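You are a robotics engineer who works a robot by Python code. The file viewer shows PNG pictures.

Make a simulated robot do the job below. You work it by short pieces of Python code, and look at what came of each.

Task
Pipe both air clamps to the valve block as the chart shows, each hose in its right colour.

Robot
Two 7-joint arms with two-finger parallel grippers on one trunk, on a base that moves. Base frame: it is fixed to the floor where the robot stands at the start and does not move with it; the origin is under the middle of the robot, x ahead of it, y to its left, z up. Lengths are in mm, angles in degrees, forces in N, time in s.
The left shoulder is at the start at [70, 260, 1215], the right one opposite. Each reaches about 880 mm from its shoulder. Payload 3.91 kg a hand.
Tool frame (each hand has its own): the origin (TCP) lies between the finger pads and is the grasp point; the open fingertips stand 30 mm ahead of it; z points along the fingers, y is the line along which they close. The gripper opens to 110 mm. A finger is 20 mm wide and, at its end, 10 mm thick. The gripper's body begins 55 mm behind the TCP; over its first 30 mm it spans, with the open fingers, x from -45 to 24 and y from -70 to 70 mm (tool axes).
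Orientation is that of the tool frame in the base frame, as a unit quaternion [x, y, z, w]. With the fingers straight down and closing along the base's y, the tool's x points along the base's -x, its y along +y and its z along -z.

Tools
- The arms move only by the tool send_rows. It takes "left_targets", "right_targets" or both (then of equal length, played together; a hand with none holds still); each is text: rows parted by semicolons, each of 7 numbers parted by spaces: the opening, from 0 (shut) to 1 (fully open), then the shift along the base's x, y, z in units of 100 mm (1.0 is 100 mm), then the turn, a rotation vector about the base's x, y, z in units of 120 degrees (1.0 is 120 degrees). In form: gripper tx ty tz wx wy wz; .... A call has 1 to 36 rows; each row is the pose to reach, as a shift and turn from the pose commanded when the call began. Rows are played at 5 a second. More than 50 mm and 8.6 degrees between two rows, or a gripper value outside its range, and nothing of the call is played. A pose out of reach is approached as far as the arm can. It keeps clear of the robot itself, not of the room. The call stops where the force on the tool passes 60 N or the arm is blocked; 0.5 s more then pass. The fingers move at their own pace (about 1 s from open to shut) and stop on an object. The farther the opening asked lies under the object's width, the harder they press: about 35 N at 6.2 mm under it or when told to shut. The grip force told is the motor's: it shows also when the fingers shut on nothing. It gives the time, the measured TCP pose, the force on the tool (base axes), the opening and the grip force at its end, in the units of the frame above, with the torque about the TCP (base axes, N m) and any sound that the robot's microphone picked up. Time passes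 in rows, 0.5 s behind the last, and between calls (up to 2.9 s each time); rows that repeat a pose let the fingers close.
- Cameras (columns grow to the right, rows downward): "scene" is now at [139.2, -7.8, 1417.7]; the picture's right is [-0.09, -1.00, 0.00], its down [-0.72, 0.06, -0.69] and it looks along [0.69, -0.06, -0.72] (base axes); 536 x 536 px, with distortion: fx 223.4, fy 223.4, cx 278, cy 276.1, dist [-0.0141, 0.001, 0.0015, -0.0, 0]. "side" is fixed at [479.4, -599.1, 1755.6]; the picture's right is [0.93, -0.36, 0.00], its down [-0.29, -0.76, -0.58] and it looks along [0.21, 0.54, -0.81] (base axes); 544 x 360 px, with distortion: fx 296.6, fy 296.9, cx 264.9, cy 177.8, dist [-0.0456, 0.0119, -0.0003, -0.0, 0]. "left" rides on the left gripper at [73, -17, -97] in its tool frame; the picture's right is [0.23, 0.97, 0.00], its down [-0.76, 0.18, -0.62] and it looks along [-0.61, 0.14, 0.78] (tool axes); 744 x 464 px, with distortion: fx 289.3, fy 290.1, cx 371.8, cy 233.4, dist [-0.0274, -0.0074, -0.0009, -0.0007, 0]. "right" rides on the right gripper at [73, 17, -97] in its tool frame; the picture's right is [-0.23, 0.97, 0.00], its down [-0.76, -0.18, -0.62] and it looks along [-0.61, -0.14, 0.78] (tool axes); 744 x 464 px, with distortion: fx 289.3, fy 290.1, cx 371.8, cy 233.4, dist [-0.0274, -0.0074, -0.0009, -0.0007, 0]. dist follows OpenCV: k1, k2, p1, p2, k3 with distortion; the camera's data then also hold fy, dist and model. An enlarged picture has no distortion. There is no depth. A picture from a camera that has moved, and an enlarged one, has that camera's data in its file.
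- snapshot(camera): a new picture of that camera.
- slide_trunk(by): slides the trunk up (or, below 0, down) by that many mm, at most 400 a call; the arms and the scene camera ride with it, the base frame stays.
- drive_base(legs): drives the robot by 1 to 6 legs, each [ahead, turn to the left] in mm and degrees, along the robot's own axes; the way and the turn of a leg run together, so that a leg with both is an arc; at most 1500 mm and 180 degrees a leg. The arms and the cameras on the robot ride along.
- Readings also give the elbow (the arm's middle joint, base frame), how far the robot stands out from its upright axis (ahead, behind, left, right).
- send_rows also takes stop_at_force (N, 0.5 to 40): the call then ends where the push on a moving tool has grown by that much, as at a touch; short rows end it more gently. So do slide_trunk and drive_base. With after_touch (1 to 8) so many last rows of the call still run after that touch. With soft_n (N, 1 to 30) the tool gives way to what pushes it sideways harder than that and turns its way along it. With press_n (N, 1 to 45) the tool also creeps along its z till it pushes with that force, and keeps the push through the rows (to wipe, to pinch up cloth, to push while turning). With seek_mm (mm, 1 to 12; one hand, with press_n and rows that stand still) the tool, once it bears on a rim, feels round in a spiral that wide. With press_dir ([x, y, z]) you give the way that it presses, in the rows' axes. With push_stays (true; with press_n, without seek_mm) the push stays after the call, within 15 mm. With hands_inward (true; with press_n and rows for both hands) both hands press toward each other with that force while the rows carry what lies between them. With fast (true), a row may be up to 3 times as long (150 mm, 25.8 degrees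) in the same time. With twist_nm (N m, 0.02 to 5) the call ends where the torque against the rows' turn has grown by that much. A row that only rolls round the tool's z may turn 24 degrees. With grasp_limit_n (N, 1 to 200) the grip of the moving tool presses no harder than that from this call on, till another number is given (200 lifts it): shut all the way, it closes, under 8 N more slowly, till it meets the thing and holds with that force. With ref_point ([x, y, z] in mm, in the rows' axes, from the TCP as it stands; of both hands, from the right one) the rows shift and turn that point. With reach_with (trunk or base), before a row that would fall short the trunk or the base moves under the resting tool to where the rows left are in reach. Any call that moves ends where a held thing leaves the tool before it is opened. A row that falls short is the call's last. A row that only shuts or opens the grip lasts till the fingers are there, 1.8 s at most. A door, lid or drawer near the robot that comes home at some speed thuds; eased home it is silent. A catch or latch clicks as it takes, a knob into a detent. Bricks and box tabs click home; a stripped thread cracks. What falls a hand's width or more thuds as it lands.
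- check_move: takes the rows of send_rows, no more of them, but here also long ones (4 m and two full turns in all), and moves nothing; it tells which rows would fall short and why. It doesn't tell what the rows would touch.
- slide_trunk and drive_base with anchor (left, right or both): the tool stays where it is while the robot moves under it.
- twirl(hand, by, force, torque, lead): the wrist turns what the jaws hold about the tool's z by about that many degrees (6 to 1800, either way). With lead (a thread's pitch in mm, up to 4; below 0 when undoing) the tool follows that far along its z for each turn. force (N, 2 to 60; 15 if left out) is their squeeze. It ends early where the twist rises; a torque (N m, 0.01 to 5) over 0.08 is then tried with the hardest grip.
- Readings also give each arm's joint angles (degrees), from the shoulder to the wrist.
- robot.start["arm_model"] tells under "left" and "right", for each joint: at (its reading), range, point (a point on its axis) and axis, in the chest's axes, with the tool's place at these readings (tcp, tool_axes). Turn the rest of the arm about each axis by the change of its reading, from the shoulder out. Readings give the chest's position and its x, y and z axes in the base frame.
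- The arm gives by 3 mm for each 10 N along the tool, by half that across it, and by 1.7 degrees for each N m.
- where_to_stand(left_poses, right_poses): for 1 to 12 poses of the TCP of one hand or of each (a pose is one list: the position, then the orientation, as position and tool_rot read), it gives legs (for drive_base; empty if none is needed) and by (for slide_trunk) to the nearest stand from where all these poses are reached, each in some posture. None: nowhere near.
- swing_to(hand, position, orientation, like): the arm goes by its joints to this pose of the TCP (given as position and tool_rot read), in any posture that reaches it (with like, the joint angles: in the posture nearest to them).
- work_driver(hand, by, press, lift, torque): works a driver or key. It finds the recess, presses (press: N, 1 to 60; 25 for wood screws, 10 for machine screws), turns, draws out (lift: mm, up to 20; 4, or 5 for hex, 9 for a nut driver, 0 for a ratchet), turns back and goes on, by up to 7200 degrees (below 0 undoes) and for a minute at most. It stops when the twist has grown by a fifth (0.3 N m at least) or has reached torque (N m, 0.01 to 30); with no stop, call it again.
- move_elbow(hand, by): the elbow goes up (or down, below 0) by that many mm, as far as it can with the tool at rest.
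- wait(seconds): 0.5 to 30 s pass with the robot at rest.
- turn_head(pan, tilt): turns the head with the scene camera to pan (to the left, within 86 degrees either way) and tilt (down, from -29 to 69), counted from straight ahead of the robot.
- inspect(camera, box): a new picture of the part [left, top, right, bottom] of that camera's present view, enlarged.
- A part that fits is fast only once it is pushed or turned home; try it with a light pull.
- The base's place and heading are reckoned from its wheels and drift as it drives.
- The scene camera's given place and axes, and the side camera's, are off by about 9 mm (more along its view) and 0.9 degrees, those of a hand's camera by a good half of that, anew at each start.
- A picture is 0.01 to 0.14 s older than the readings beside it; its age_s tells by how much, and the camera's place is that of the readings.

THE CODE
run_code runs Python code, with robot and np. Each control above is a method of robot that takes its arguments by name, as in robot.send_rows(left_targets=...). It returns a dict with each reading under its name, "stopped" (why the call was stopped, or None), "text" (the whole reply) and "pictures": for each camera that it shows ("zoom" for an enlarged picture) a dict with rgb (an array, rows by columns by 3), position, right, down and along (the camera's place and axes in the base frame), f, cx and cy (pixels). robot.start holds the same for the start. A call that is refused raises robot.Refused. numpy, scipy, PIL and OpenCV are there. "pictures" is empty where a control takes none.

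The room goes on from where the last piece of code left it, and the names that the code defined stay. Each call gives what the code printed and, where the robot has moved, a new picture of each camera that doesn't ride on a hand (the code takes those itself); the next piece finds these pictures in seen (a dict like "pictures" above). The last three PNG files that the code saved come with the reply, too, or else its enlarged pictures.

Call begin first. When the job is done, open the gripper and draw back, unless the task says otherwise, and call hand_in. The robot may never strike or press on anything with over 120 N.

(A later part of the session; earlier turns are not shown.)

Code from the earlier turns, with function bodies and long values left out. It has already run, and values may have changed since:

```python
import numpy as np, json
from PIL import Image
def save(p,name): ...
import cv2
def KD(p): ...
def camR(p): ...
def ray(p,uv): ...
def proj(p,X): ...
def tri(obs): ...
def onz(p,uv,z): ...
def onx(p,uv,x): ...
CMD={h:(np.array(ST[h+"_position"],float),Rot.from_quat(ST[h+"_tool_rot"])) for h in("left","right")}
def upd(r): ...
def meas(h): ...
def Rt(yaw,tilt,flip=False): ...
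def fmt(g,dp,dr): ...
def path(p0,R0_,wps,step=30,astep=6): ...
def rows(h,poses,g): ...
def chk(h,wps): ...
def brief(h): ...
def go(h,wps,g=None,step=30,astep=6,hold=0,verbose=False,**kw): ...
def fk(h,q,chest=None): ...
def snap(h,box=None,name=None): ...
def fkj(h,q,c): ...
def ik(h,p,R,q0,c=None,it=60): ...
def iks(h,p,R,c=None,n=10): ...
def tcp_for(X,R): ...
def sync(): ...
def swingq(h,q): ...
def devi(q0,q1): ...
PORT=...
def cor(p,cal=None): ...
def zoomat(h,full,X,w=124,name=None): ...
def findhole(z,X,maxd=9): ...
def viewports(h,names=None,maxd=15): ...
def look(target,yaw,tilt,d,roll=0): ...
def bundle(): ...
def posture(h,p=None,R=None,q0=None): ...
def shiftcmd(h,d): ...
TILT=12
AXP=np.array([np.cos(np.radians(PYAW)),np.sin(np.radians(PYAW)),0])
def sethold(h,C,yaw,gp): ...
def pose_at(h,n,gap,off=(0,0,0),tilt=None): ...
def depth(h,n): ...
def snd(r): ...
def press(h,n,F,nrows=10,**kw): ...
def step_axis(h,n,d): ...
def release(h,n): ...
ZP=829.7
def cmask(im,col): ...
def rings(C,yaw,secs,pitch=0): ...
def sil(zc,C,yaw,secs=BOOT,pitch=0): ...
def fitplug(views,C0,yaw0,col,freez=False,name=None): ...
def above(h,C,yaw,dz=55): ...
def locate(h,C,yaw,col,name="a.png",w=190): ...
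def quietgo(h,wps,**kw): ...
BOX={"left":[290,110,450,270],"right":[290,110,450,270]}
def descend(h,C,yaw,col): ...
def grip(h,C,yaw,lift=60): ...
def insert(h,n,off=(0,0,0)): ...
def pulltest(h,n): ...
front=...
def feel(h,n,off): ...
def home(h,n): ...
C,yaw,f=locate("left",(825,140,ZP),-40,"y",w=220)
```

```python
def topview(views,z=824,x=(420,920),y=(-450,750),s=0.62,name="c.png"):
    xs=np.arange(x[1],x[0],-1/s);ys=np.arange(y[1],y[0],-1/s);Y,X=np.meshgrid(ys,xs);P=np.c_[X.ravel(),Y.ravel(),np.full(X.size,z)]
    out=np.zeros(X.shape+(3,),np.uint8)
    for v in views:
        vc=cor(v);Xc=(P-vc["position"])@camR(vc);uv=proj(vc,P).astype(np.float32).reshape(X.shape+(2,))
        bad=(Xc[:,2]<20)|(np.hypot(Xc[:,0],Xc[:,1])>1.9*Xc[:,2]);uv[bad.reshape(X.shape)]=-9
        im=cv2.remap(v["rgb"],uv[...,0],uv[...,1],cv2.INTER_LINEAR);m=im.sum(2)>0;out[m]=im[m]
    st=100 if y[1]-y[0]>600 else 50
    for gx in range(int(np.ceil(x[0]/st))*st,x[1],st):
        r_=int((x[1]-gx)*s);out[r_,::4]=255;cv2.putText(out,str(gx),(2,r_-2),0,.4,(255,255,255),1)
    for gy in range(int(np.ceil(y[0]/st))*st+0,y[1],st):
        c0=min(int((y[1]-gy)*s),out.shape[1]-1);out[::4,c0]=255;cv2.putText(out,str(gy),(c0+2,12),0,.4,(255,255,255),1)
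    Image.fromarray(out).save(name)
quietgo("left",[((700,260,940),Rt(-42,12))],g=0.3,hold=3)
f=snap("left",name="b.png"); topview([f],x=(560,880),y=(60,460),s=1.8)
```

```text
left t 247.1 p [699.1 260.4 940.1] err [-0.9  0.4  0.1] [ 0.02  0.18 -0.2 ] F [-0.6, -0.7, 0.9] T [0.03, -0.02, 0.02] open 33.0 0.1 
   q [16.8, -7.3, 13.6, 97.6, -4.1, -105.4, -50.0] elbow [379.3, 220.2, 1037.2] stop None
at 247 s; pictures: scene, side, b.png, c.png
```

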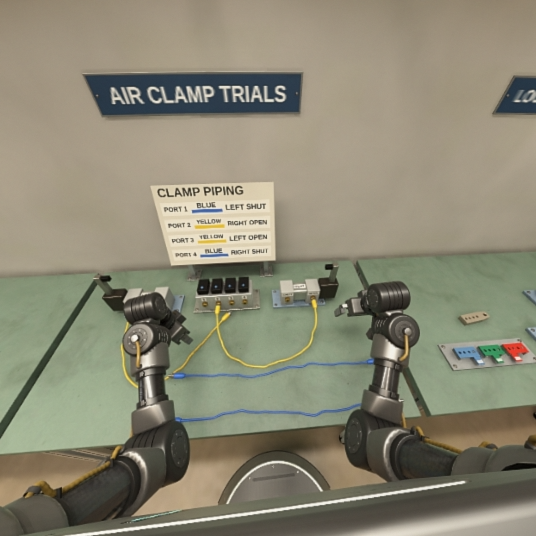

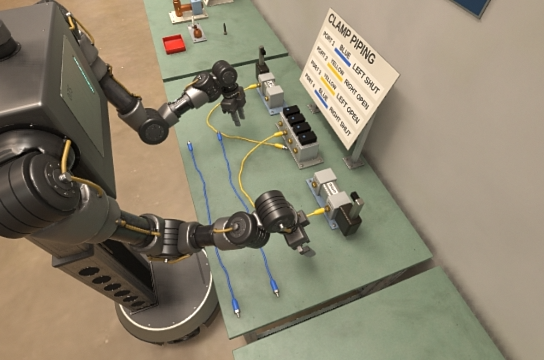

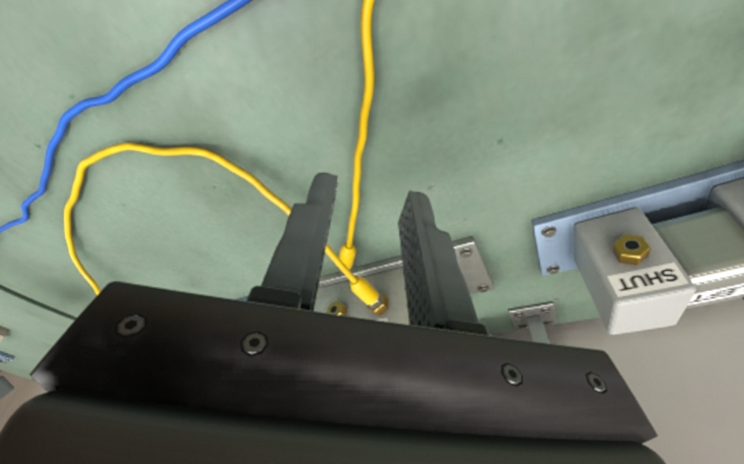

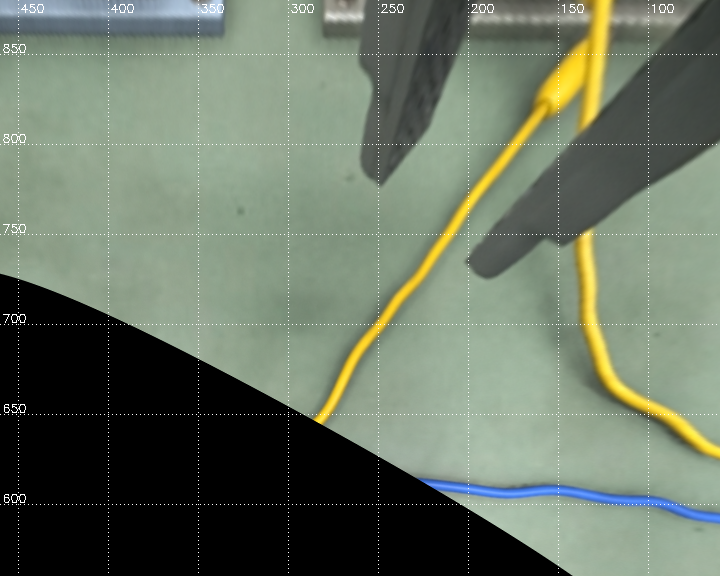

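```python
h="left"; R=Rt(-38,2); p=np.array([724,229,851.])
r=chk(h,[(p+[0,0,30],R),(p,R),((665,345,855),Rt(-45,2))])
quietgo(h,[(p+[0,0,40],R),(p+[0,0,8],R)],g=0.24,step=12,hold=2)
r=quietgo(h,[(p+[0,0,-6],R)],step=1,stop_at_force=3.5)
quietgo(h,[(CMD[h][0]+[0,0,0.8],None)],hold=1)
snap(h,[250,90,490,290],"a.png")
quietgo(h,[(None,None)],g=0,hold=5,grasp_limit_n=10)
snap(h,[250,90,490,290],"b.png")
```

```text
every row is in reach
left t 249.7 p [722.4 231.1 859.1] err [-1.6  2.1  0.1] [ 0.09  0.03 -0.07] F [0.0, 0.4, -1.1] T [0.0, 0.0, -0.01] open 26.2 0.1 
   q [20.9, -1.8, -1.4, 75.0, -1.7, -94.4, -34.5] elbow [408.1, 248.1, 1048.9] stop None
left t 252.8 p [722.5 230.4 850.7] err [0. 0. 0.] [0. 0. 0.] F [1.1, 0.3, 1.2] T [0.0, -0.02, 0.03] open 25.8 0.1 
   q [21.1, -1.8, -1.4, 73.1, -1.7, -92.7, -34.4] elbow [407.3, 248.1, 1046.1] stop stopped in row 13 (left hand): the force on the tool changed by as much as was asked; the commanded pose now lies on the row's line, as far along as the tool got
  >> stopped in row 13 (left hand): the force on the tool changed by as much as was asked; the commanded pose now lies on the row's line, as far along as the tool got
left t 253.2 p [721.7 230.5 849.4] err [-0.8  0.1 -2.1] [0. 0. 0.] F [-0.2, 1.6, -0.6] T [0.01, 0.03, 0.0] open 26.2 0.0 
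   q [20.9, -1.8, -1.5, 73.6, -1.7, -92.9, -34.3] elbow [404.7, 247.0, 1047.8] stop None
left t 256.0 p [723.5 229.5 850.7] err [ 1.  -0.9 -0.8] [ 0.   -0.   -0.11] F [0.2, 0.9, 0.5] T [0.0, 0.01, 0.0] open 5.6 12.4 
   q [21.0, -1.8, -1.5, 73.3, -1.7, -92.8, -34.4] elbow [404.7, 247.0, 1047.8] stop None
at 256 s; pictures: scene, side, a.png, b.png
```

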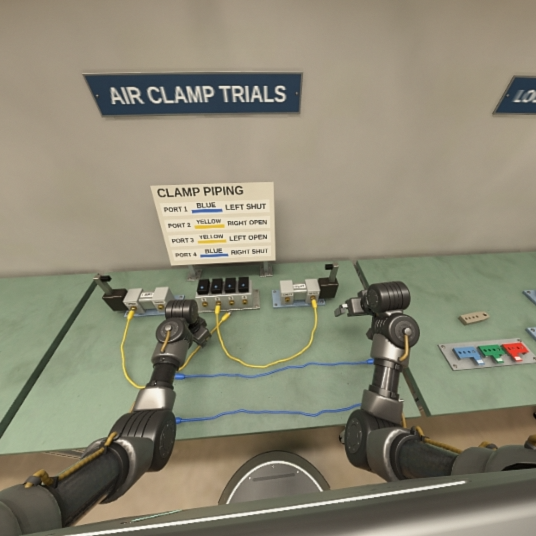

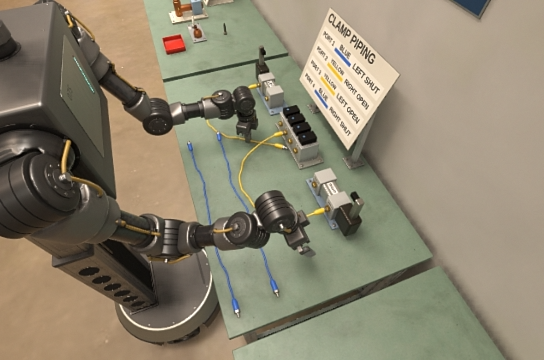

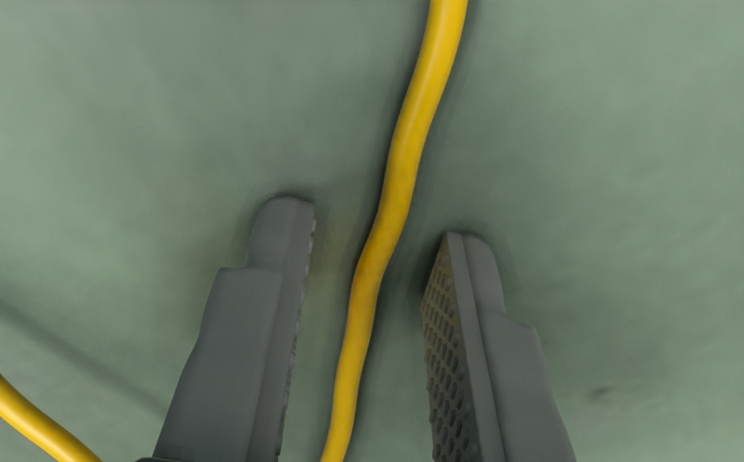

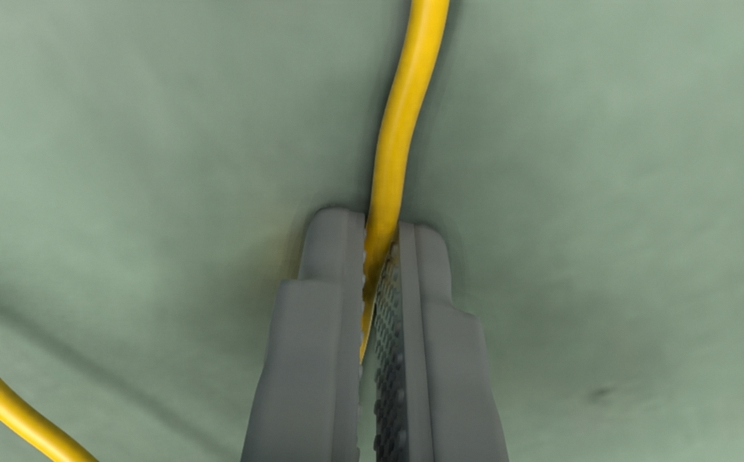

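```python
quietgo(h,[(CMD[h][0]+[0,0,5],None)],step=2)
quietgo(h,[((690,275,856),Rt(-38,2)),((665,345,856),Rt(-42,2))],step=8,hold=2)
snap("scene",[90,270,290,420],"c.png")
quietgo(h,[((665,345,852.5),None)],step=2,hold=1)
quietgo(h,[(None,None)],g=0.25,hold=3)
quietgo(h,[((665,345,890),Rt(-42,6)),((730,280,930),Rt(-40,TILT))],step=12,hold=3,grasp_limit_n=200)
f=snap("left",name="b.png"); topview([f],x=(560,880),y=(60,460),s=1.8,name="a.png")
```

```text
left t 257.0 p [722.6 229.2 857.2] err [ 0.1 -1.2  0.7] [ 0.   -0.   -0.11] F [-0.3, -0.1, -0.3] T [0.02, 0.05, 0.0] open 5.6 11.6 
   q [21.0, -1.8, -1.6, 74.5, -1.7, -94.0, -34.2] elbow [404.7, 247.0, 1047.8] stop None
left t 260.9 p [665.3 344.7 854.6] err [ 0.3 -0.3 -1.4] [-0.22 -0.    0.27] F [-0.8, 0.1, 0.7] T [0.0, -0.05, -0.01] open 5.6 12.0 
   q [13.5, 0.8, 16.4, 85.4, -8.6, -97.6, -49.4] elbow [357.1, 274.3, 1028.8] stop None
left t 261.9 p [664.8 343.9 851.9] err [-0.2 -1.1 -0.6] [-0.11 -0.04  0.16] F [-0.6, -0.5, 0.2] T [-0.02, -0.01, -0.02] open 5.6 12.1 
   q [13.5, 0.9, 16.3, 84.9, -8.5, -97.1, -49.3] elbow [357.1, 274.3, 1028.8] stop None
left t 263.4 p [664.1 343.9 852.2] err [-0.9 -1.1 -0.3] [-0.11 -0.04  0.16] F [-0.8, -0.6, -0.8] T [-0.03, -0.01, -0.03] open 27.3 0.2 
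   q [13.3, 0.8, 16.4, 85.0, -8.6, -97.1, -49.4] elbow [357.8, 272.2, 1029.0] stop None
left t 266.7 p [728.4 277.9 929.6] err [-1.6 -2.1 -0.4] [-0.01  0.4   0.01] F [0.1, -0.9, 0.7] T [-0.01, -0.01, 0.0] open 27.3 0.1 
   q [21.0, -5.8, 16.4, 89.2, -7.1, -101.3, -47.4] elbow [406.1, 230.4, 1050.3] stop None
at 267 s; pictures: scene, side, c.png, b.png, a.png
```

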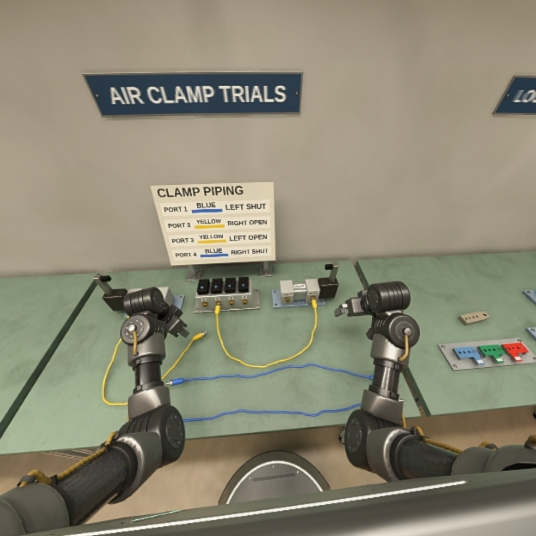

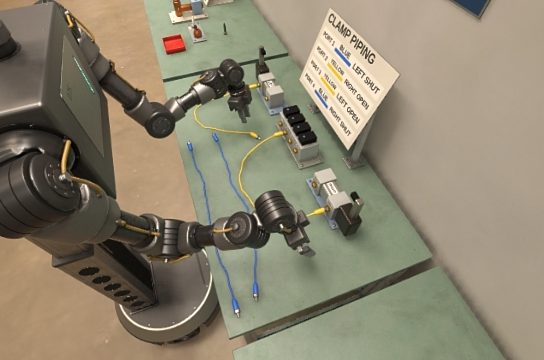

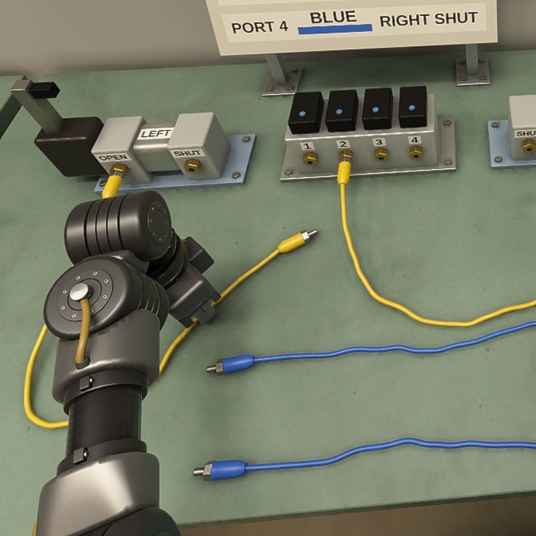

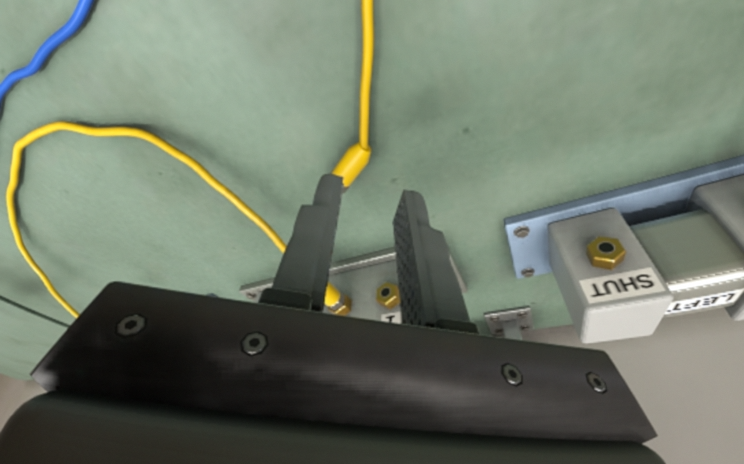

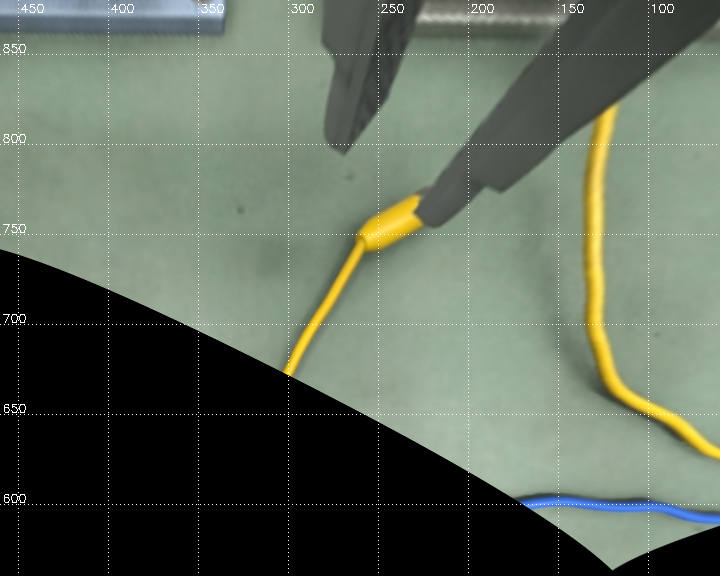

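```python
quietgo("left",[above("left",(754,246),-58)],g=0.36,hold=3)
C,yaw,f=locate("left",(754,246,ZP),-58,"y")
o=descend("left",C,yaw,"y")
if o: grip("left",*o,lift=70)
```

```text
left t 271.1 p [750.3 249.2 905.1] err [-1.06 -1.03 -1.9 ] [ 0.11 -0.01 -0.23] F [0.3, -0.2, -0.3] T [-0.02, -0.05, 0.01] open 39.5 0.0 
   q [24.8, -6.7, 17.3, 78.6, -13.8, -97.2, -58.2] elbow [427.6, 225.4, 1061.4] stop None
plug [752.   244.62 829.7 ] yaw -59.8 mis 0.064
left t 272.6 p [747.9 247.7 865.1] err [-1.59 -1.23 -0.9 ] [ 0.17 -0.14  0.23] F [1.0, 0.1, -0.3] T [0.02, 0.01, 0.01] open 39.5 0.1 
   q [24.2, -5.5, 16.4, 71.8, -14.2, -90.2, -58.7] elbow [424.9, 232.0, 1056.4] stop None
plug [752.51 245.12 829.7 ] yaw -59.8 mis 0.06
left t 273.3 p [749.3 248.5 860.4] err [-0.71 -0.94  0.4 ] [ 0.17 -0.14  0.29] F [-0.3, -0.8, -1.5] T [-0.01, -0.03, 0.0] open 39.5 0.0 
   q [24.2, -5.2, 16.4, 70.7, -14.2, -89.2, -58.8] elbow [425.7, 236.5, 1056.0] stop None
left t 276.2 p [749.4 249.7 852.1] err [0. 0. 0.] [0. 0. 0.] F [-1.1, 0.6, -0.2] T [-0.04, 0.02, -0.03] open 39.5 0.1 
   q [24.2, -4.8, 16.1, 69.0, -14.2, -87.6, -58.7] elbow [423.2, 235.4, 1056.6] stop stopped in row 12 (left hand): the force on the tool changed by as much as was asked; the commanded pose now lies on the row's line, as far along as the tool got
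  >> stopped in row 12 (left hand): the force on the tool changed by as much as was asked; the commanded pose now lies on the row's line, as far along as the tool got
touch z 852.1
left t 276.6 p [749.3 249.7 852.1] err [-0.71  0.26 -0.8 ] [ 0.17 -0.14  0.29] F [0.0, 0.8, 1.1] T [0.01, 0.0, 0.0] open 39.5 0.0 
   q [24.2, -4.8, 16.1, 69.0, -14.2, -87.6, -58.7] elbow [423.2, 235.4, 1056.6] stop None
left t 278.2 p [748.7 248.8 851.7] err [-1.31 -0.64 -1.2 ] [ 0.17 -0.14  0.29] F [-0.8, 0.0, 0.5] T [0.01, 0.0, -0.01] open 15.4 34.9 
   q [24.1, -4.9, 16.2, 69.3, -14.2, -87.7, -58.7] elbow [421.6, 232.9, 1054.1] stop None
tip in tool [-32.57   0.    29.72]
left t 279.2 p [748.6 249.7 864.9] err [-1.41  0.26  0.  ] [ 0.17 -0.14  0.29] F [0.2, 0.2, -0.3] T [0.02, 0.01, 0.02] open 15.4 35.3 
   q [24.1, -5.4, 16.6, 71.8, -14.6, -90.2, -58.6] elbow [422.3, 233.0, 1056.4] stop None
left t 280.6 p [749.2 248.5 921.9] err [-0.81 -0.94 -1.  ] [ 0.17 -0.14  0.29] F [0.0, 1.0, 0.0] T [-0.01, -0.01, -0.01] open 15.4 34.6 
   q [25.3, -7.5, 18.2, 81.2, -15.4, -100.5, -58.7] elbow [429.4, 221.8, 1062.3] stop None
at 281 s; pictures: scene, side, a.png, b.png, c.png
```

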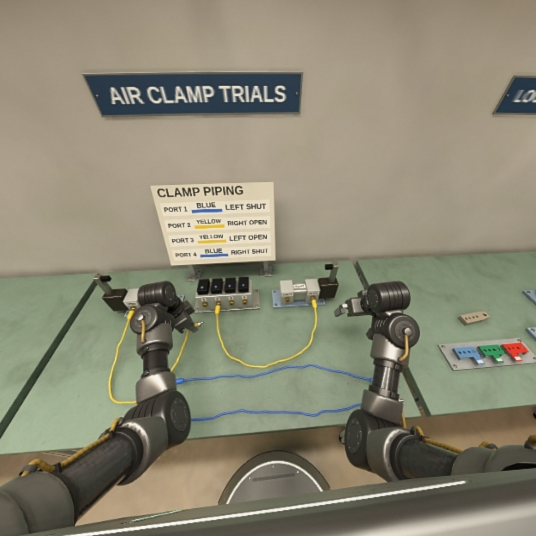

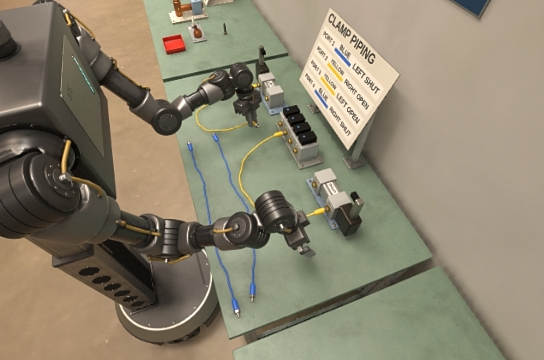

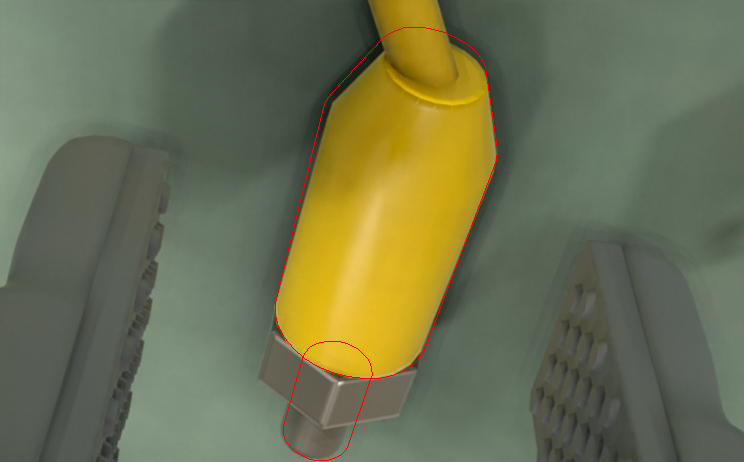

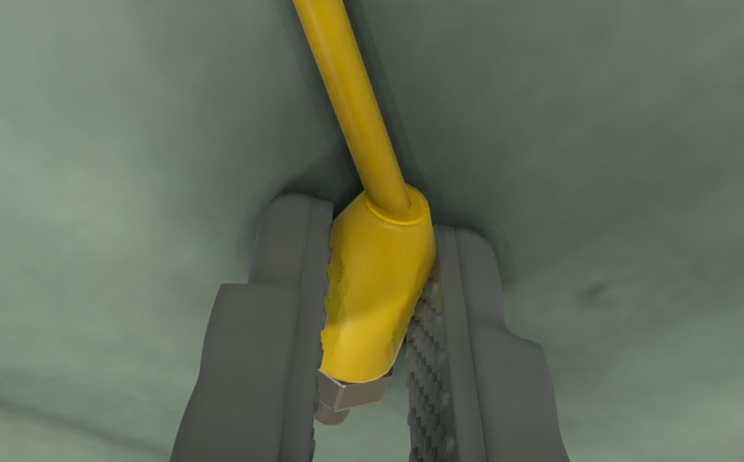

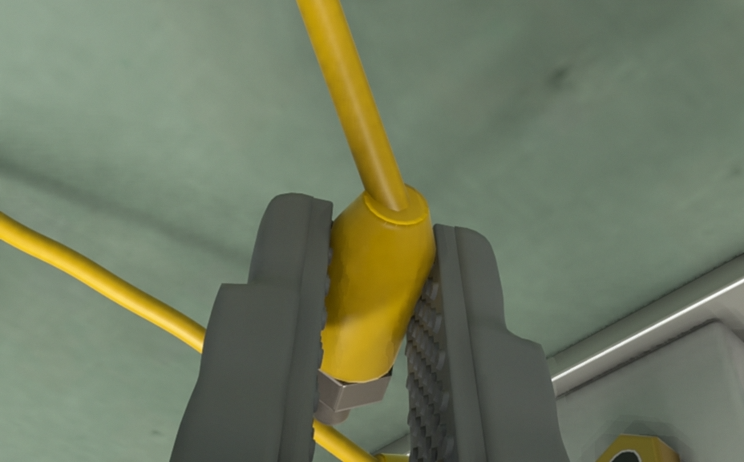

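```python
quietgo("left",[((745,200,935),Rt(-40,TILT)),((750,122,930),Rt(-10,TILT)),pose_at("left","3",35,(0,0,8))],step=12,astep=4)
front("left","3",12,(0,0,1.3))
z=snap("scene",[90,270,330,430],"c.png")
```

```text
left t 284.4 p [783.7 121.6 904.7] err [-0.34  0.5  -0.56] [-0.31  0.06 -0.22] F [0.3, 0.9, -0.3] T [-0.01, 0.0, 0.0] open 15.4 35.1 
   q [28.5, -6.8, -18.1, 69.5, 14.4, -87.2, 3.6] elbow [444.7, 207.3, 1073.9] stop None
left t 285.9 p [806.8 118.8 898.1] err [-0.24 -1.82 -0.46] [-0.31  0.06 -0.22] F [0.5, 0.4, -0.8] T [0.02, -0.03, 0.04] open 15.4 35.1 
   q [32.4, -8.2, -15.6, 61.3, 13.0, -82.8, 3.2] elbow [466.5, 198.5, 1090.1] stop None
depth [-12.22  -2.09   0.81]
at 286 s; pictures: scene, side, a.png, c.png
```

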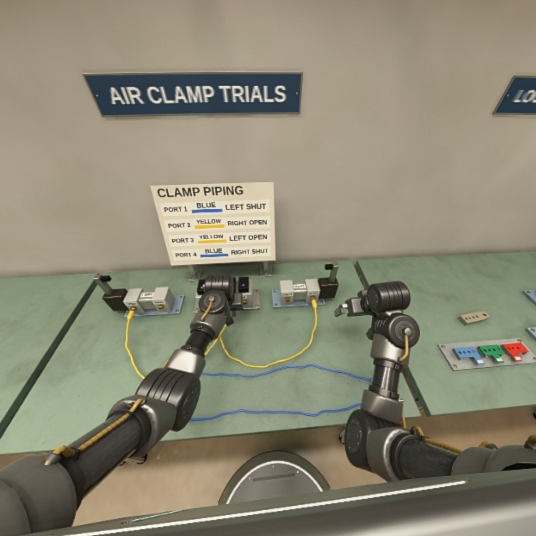

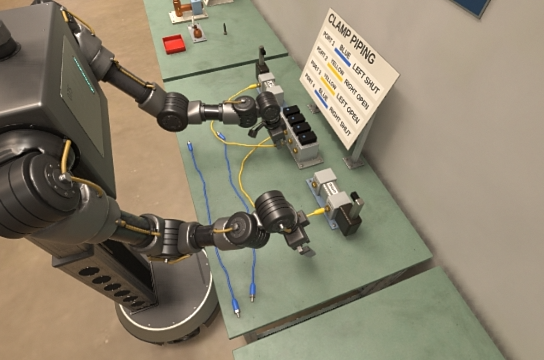

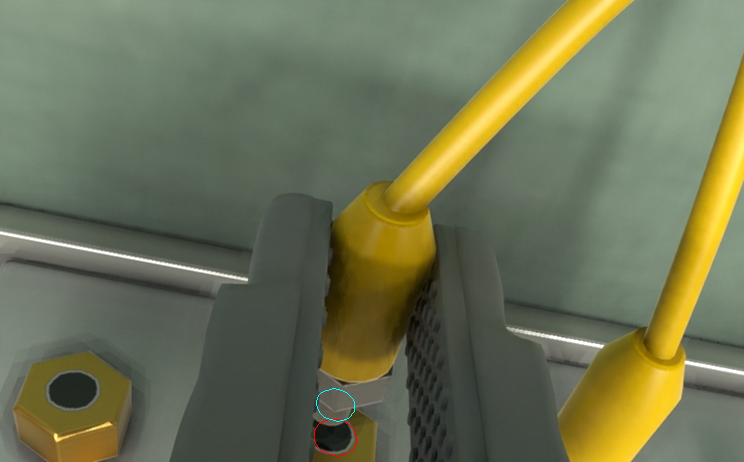

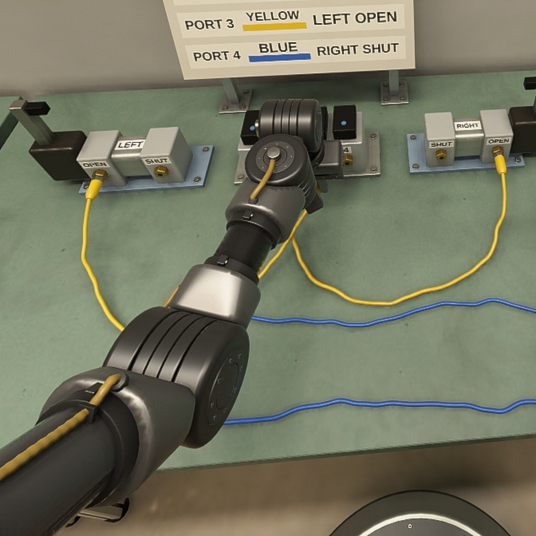

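```python
d=feel("left","3",(0,1.4,1.4))
```

```text
left t 287.2 p [811.4 121.2 897.8] err [-1.64 -0.69 -0.86] [-0.31  0.06 -0.22] F [0.2, 0.7, -0.5] T [0.03, 0.0, -0.01] open 15.4 34.9 
   q [33.4, -8.4, -14.9, 59.5, 12.6, -82.0, 3.1] elbow [471.9, 196.4, 1096.3] stop None
left t 290.0 p [819.7 120.7 897.9] err [0. 0. 0.] [0. 0. 0.] F [-2.8, 0.5, 0.5] T [0.0, -0.01, 0.02] open 15.4 35.2 
   q [35.1, -8.8, -14.1, 56.3, 12.2, -80.9, 3.2] elbow [480.0, 193.4, 1103.7] stop stopped in row 12 (left hand): the force on the tool changed by as much as was asked; the commanded pose now lies on the row's line, as far along as the tool got
  >> stopped in row 12 (left hand): the force on the tool changed by as much as was asked; the commanded pose now lies on the row's line, as far along as the tool got
first touch depth [0.5  0.26 0.38]
at 290 s; pictures: scene, side, a.png
```

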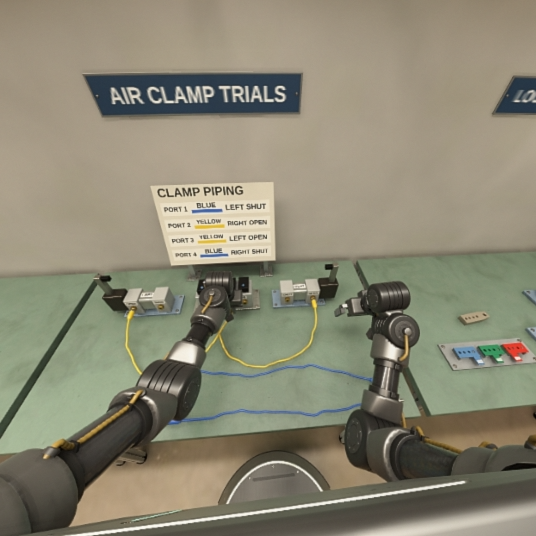

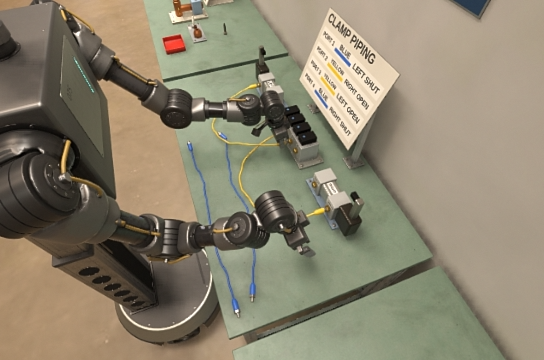

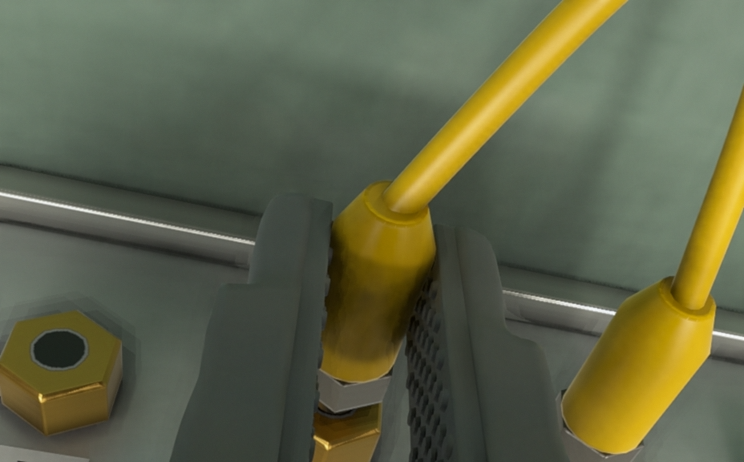

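```python
ok=home("left","3")
```

```text
left t 292.5 p [828.7 120.9 897.8] err [0. 0. 0.] [0. 0. 0.] F [-17.7, 0.9, 2.3] T [0.01, 0.27, 0.06] open 15.3 35.2 
   q [37.7, -9.4, -12.8, 51.3, 11.4, -79.1, 3.3] elbow [493.6, 191.9, 1114.8] stop None
  >> heard: snap
depth [9.36 0.64 0.05]
left t 293.9 p [828.9 120.8 897.9] err [0. 0. 0.] [0. 0. 0.] F [-24.3, 2.2, 2.6] T [0.06, 0.34, 0.09] open 15.3 35.3 
   q [38.0, -9.5, -12.7, 50.8, 11.4, -79.1, 3.4] elbow [493.5, 190.0, 1112.6] stop None
depth [ 9.47  0.55 -0.  ]
snap True travel 8.969412900717524
step -3.0 F [-16.4, 1.2, 2.4] depth [ 9.31  0.64 -0.13] None
step -3.0 F [-12.8, 1.0, 1.4] depth [ 9.4   0.59 -0.07] None
step -3.0 F [-5.3, 0.7, 0.5] depth [ 9.44  0.62 -0.05] None
step -1.5 F [-0.9, -0.3, -0.5] depth [9.43 0.64 0.  ] None
step -1.5 F [1.9, 0.5, 0.2] depth [9.48 0.49 0.69] None
step -1.0 F [7.1, 0.2, -0.6] depth [9.37 0.66 0.64] None
holds True
at 300 s; pictures: scene, side, a.png, b.png
```

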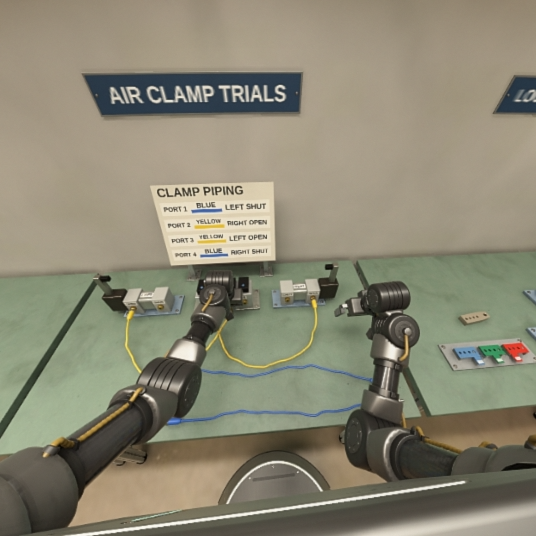

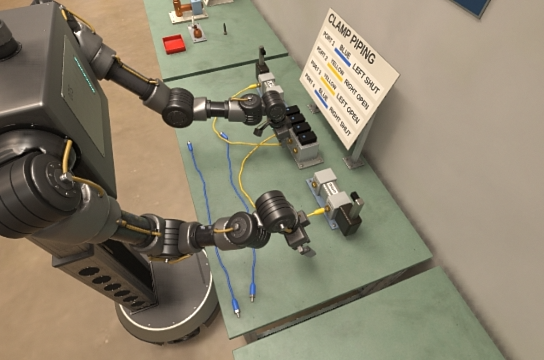

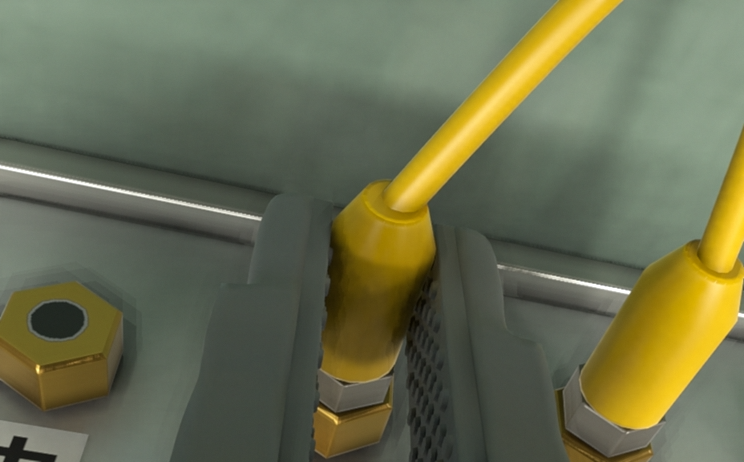

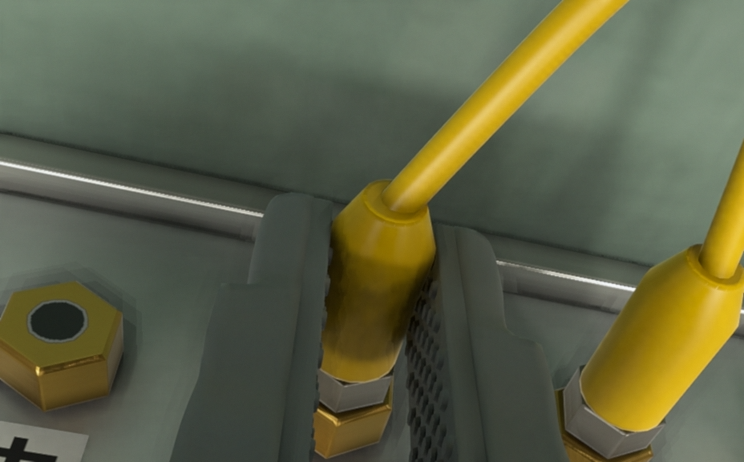

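```python
release("left","3")
quietgo("left",[((750,150,960),Rt(0,25))],g=1.0,hold=3)
f=snap("left"); zoomat("left",f,PORT["3"]-15*AXP+[0,25,0],200,"a.png")
quietgo("left",[((700,560,1020),Rt(20,30))],hold=1)
sc=snap("scene"); sd=snap("side"); topview([sc],z=826,name="b.png"); topview([sd],z=826,name="c.png")
```

```text
step 1.5 F [5.2, -1.1, -1.0] depth [9.42 0.47 0.66] None
left t 302.6 p [828.1 120.9 898.1] err [-0.3  0.   0.3] [ 0. -0.  0.] F [-0.4, 0.4, -0.5] T [-0.01, 0.0, -0.02] open 28.3 0.1 
   q [36.2, -9.1, -13.6, 54.3, 11.8, -79.3, 3.2] elbow [485.7, 194.9, 1108.4] stop None
left t 303.8 p [818.  120.9 928.4] err [-2.4  0.   0.6] [ 0. -0.  0.] F [0.2, 0.0, 0.3] T [0.02, -0.02, -0.01] open 28.3 0.0 
   q [34.4, -7.9, -15.8, 63.4, 13.2, -86.5, 3.2] elbow [475.4, 199.8, 1099.0] stop None
left t 305.1 p [787.7 120.7 966.1] err [-2.7 -0.2 -1.7] [ 0.11 -0.    0.01] F [0.0, -0.3, -0.1] T [0.01, 0.0, -0.01] open 28.3 0.1 
   q [30.9, -5.5, -20.2, 77.6, 15.1, -97.0, 4.6] elbow [458.9, 212.9, 1081.0] stop None
left t 306.3 p [747.4 149.1 960.2] err [-2.6 -0.9  0.2] [0.37 0.18 0.43] F [0.6, -0.6, 0.0] T [0.02, -0.01, 0.03] open 110.0 0.0 
   q [19.9, 2.9, -26.6, 95.4, 18.0, -89.9, 9.1] elbow [395.8, 265.8, 1041.8] stop None
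left t 309.8 p [ 698.7  560.3 1019.4] err [-1.3  0.3 -0.6] [-0.18  0.2   0.11] F [0.0, -0.5, 0.6] T [-0.03, 0.01, -0.01] open 110.0 0.1 
   q [23.6, 6.9, 38.8, 98.3, 11.9, -93.0, -32.3] elbow [414.6, 322.9, 1054.8] stop None
at 310 s; pictures: scene, side, a.png, b.png, c.png
```

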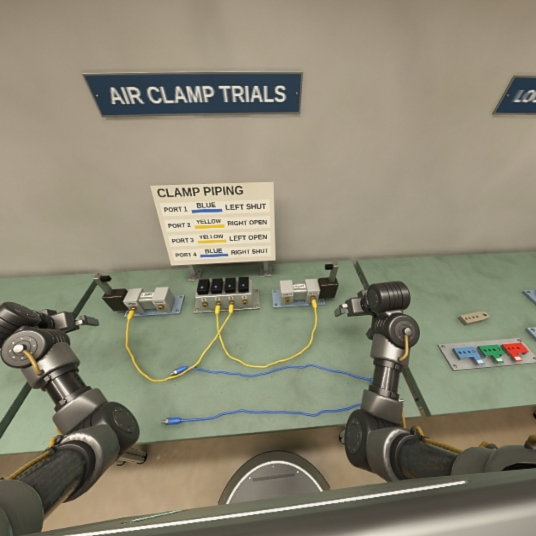

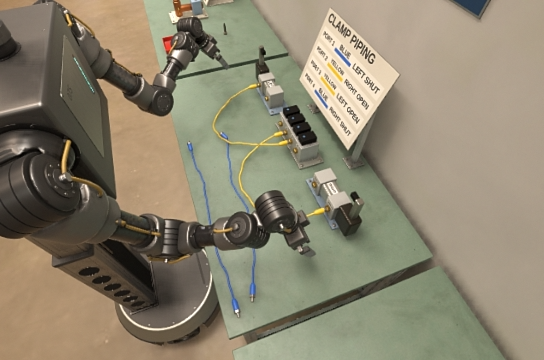

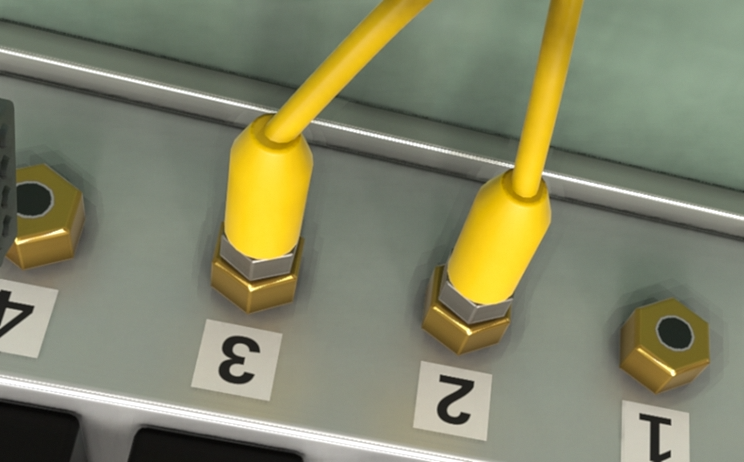

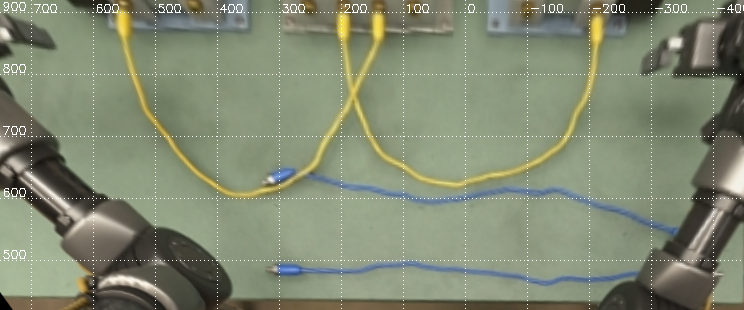

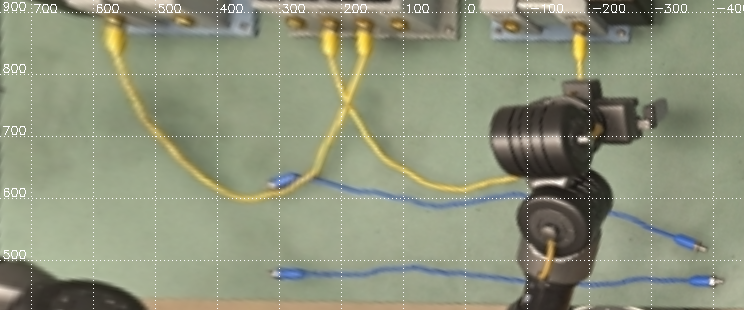

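```python
Xs=np.array([532,-358,ZP])
r=chk("right",[((620,-340,960),Rt(-45,15)),above("right",Xs,-110,50),above("right",Xs,-110,0),((545,-480,900),Rt(-95,TILT)),((620,-380,930),Rt(-70,TILT)),((760,-110,920),Rt(0,TILT)),((830,-102,897),Rt(0,TILT))])
chk("left",[((650,300,960),Rt(45,15)),above("left",(600,180),75,50),above("left",(600,180),75,0),((700,120,930),Rt(35,TILT)),((830,69,897),Rt(0,TILT))])
if "every row" in r["text"]:
    quietgo("right",[((620,-340,960),Rt(-45,15)),above("right",Xs,-110,50)],g=0.36,hold=3)
    C,yaw,f=locate("right",Xs,-110,"b",w=220); save(f,"b.png")
```

```text
every row is in reach
every row is in reach
right t 314.2 p [ 533.  -355.2  899.2] err [-0.71 -1.89 -2.8 ] [-0.38 -0.09 -0.2 ] F [1.0, 0.2, -0.4] T [0.03, -0.04, 0.0] open 40.0 0.0 
   q [-4.6, 10.1, 1.9, 113.2, -4.0, -112.8, 112.5] elbow [243.9, -328.9, 1014.0] stop None
plug [ 534.48 -355.79  829.7 ] yaw -111.8 mis 0.053
at 314 s; pictures: scene, side, a.png, b.png
```

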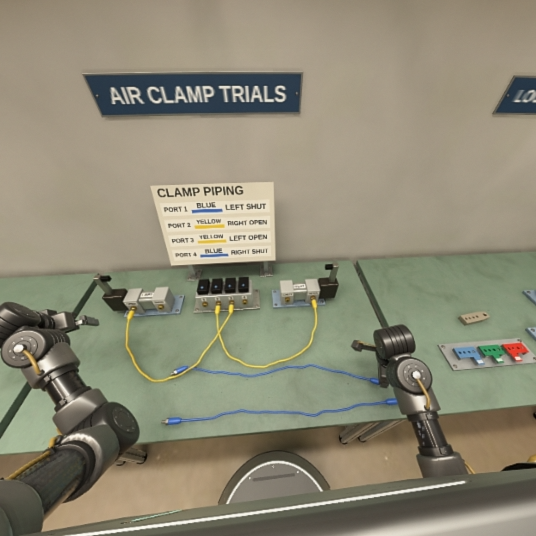

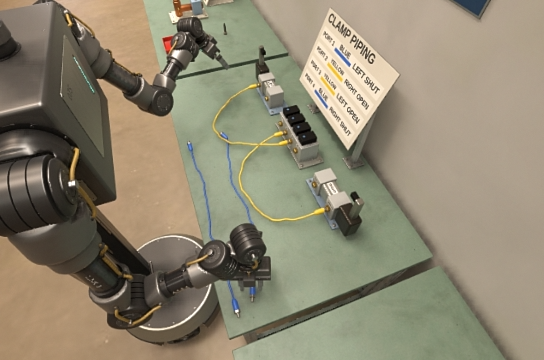

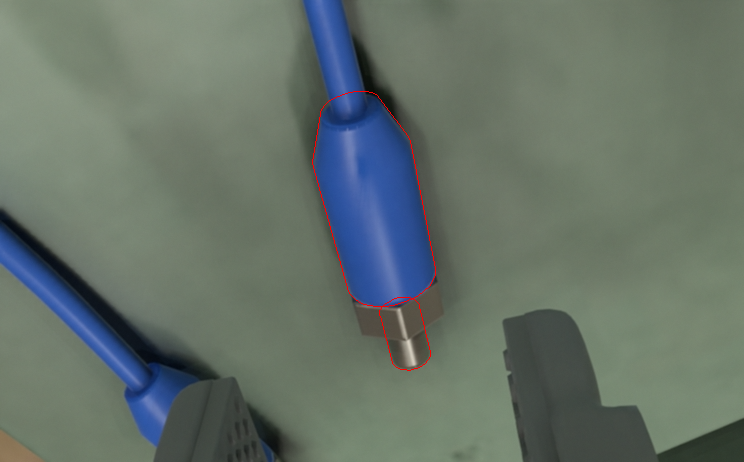

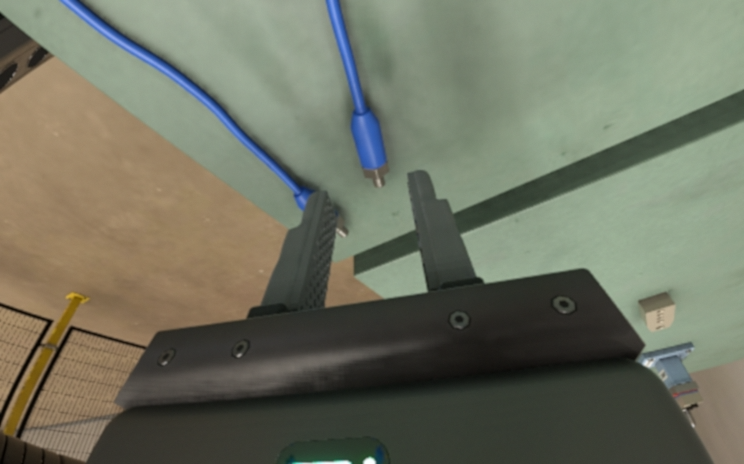

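```python
o=descend("right",C,yaw,"b")
if o: grip("right",*o,lift=35)
```

```text
right t 315.7 p [ 535.1 -352.6  864.5] err [-1.23 -1.44 -1.5 ] [-0.43 -0.11 -0.27] F [-1.4, 0.1, -0.4] T [0.01, -0.02, -0.02] open 40.0 0.0 
   q [-4.9, 10.5, 0.1, 107.1, -3.4, -106.7, 115.8] elbow [240.1, -331.2, 1017.2] stop None
plug [ 535.04 -355.7   829.7 ] yaw -111.6 mis 0.058
right t 316.6 p [ 535.1 -352.6  859.4] err [-1.77 -1.54 -0.6 ] [-0.43 -0.11 -0.51] F [-0.6, 0.1, 0.2] T [0.01, 0.0, -0.01] open 40.0 0.1 
   q [-5.0, 10.6, -0.1, 106.2, -3.3, -105.8, 116.1] elbow [240.2, -327.1, 1019.1] stop None
right t 319.1 p [ 535.9 -352.3  850.8] err [0. 0. 0.] [0. 0. 0.] F [0.7, -0.6, 0.8] T [-0.04, 0.01, 0.02] open 40.2 0.1 
   q [-4.9, 10.7, -0.5, 104.8, -3.2, -104.5, 116.3] elbow [244.7, -330.2, 1019.0] stop stopped in row 10 (right hand): the force on the tool changed by as much as was asked; the commanded pose now lies on the row's line, as far along as the tool got
  >> stopped in row 10 (right hand): the force on the tool changed by as much as was asked; the commanded pose now lies on the row's line, as far along as the tool got
touch z 850.8
right t 319.5 p [ 536.8 -353.1  853.2] err [-0.07 -2.04  1.6 ] [-0.43 -0.11 -0.51] F [-0.3, -0.4, 0.1] T [-0.02, 0.0, 0.01] open 39.9 0.0 
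   q [-4.9, 10.7, -0.5, 105.0, -3.2, -104.6, 116.3] elbow [244.3, -333.8, 1014.7] stop None
right t 321.1 p [ 536.8 -353.1  853.2] err [-0.07 -2.04  1.6 ] [-0.47  0.04  0.05] F [-0.1, 1.1, -0.2] T [0.01, -0.01, -0.04] open 15.3 34.7 
   q [-4.9, 10.7, -0.5, 105.0, -3.3, -104.5, 115.9] elbow [244.3, -333.8, 1014.7] stop None
tip in tool [-31.58   0.    29.51]
right t 322.2 p [ 535.7 -352.4  864.7] err [-1.17 -1.34  1.1 ] [-0.47  0.04  0.05] F [-0.8, -0.7, -0.6] T [0.02, -0.01, -0.01] open 15.3 34.9 
   q [-4.9, 10.6, -0.1, 107.2, -3.2, -106.8, 115.4] elbow [241.5, -332.0, 1017.1] stop None
right t 323.1 p [ 535.1 -352.6  885.1] err [-1.77 -1.54 -1.5 ] [-0.47  0.04  0.05] F [-0.2, -0.3, 0.5] T [0.01, 0.01, -0.02] open 15.3 35.3 
   q [-4.4, 10.5, 0.7, 110.8, -2.9, -110.8, 114.1] elbow [243.2, -329.8, 1018.4] stop None
at 323 s; pictures: scene, side, a.png, b.png, c.png
```

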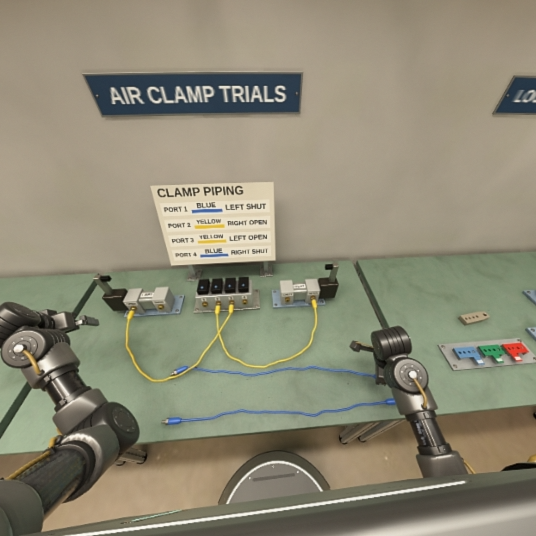

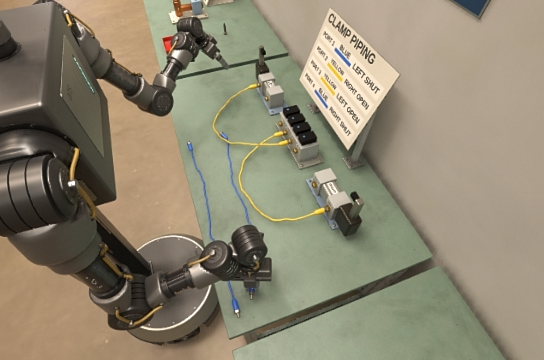

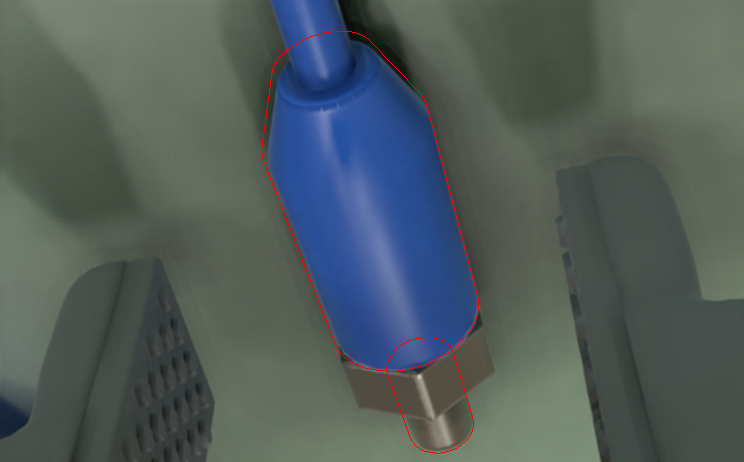

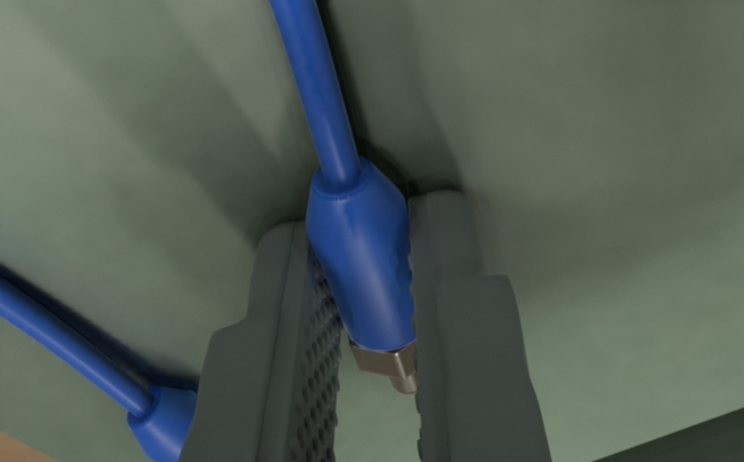

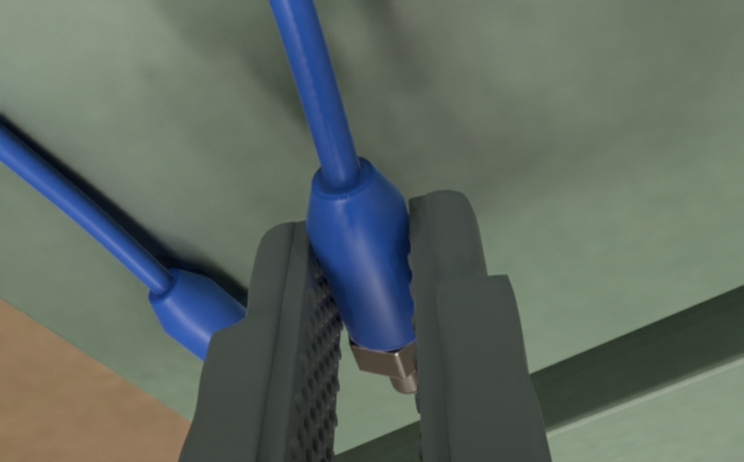

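```python
quietgo("right",[((540,-470,890),Rt(-98,TILT))],step=5,stop_at_force=8,hold=1)
sc=snap("scene"); topview([sc],z=826,name="b.png"); snap("scene",[130,320,300,440],"c.png")
```

```text
right t 328.4 p [ 539.1 -471.2  890.1] err [-0.9 -1.2  0.1] [-0.49 -0.43 -0.27] F [0.0, 0.2, -0.1] T [0.01, 0.0, 0.01] open 15.3 35.9 
   q [-3.0, 10.7, 20.5, 105.8, -4.3, -103.9, 82.4] elbow [252.3, -341.5, 1021.4] stop None
at 328 s; pictures: scene, side, b.png, c.png
```

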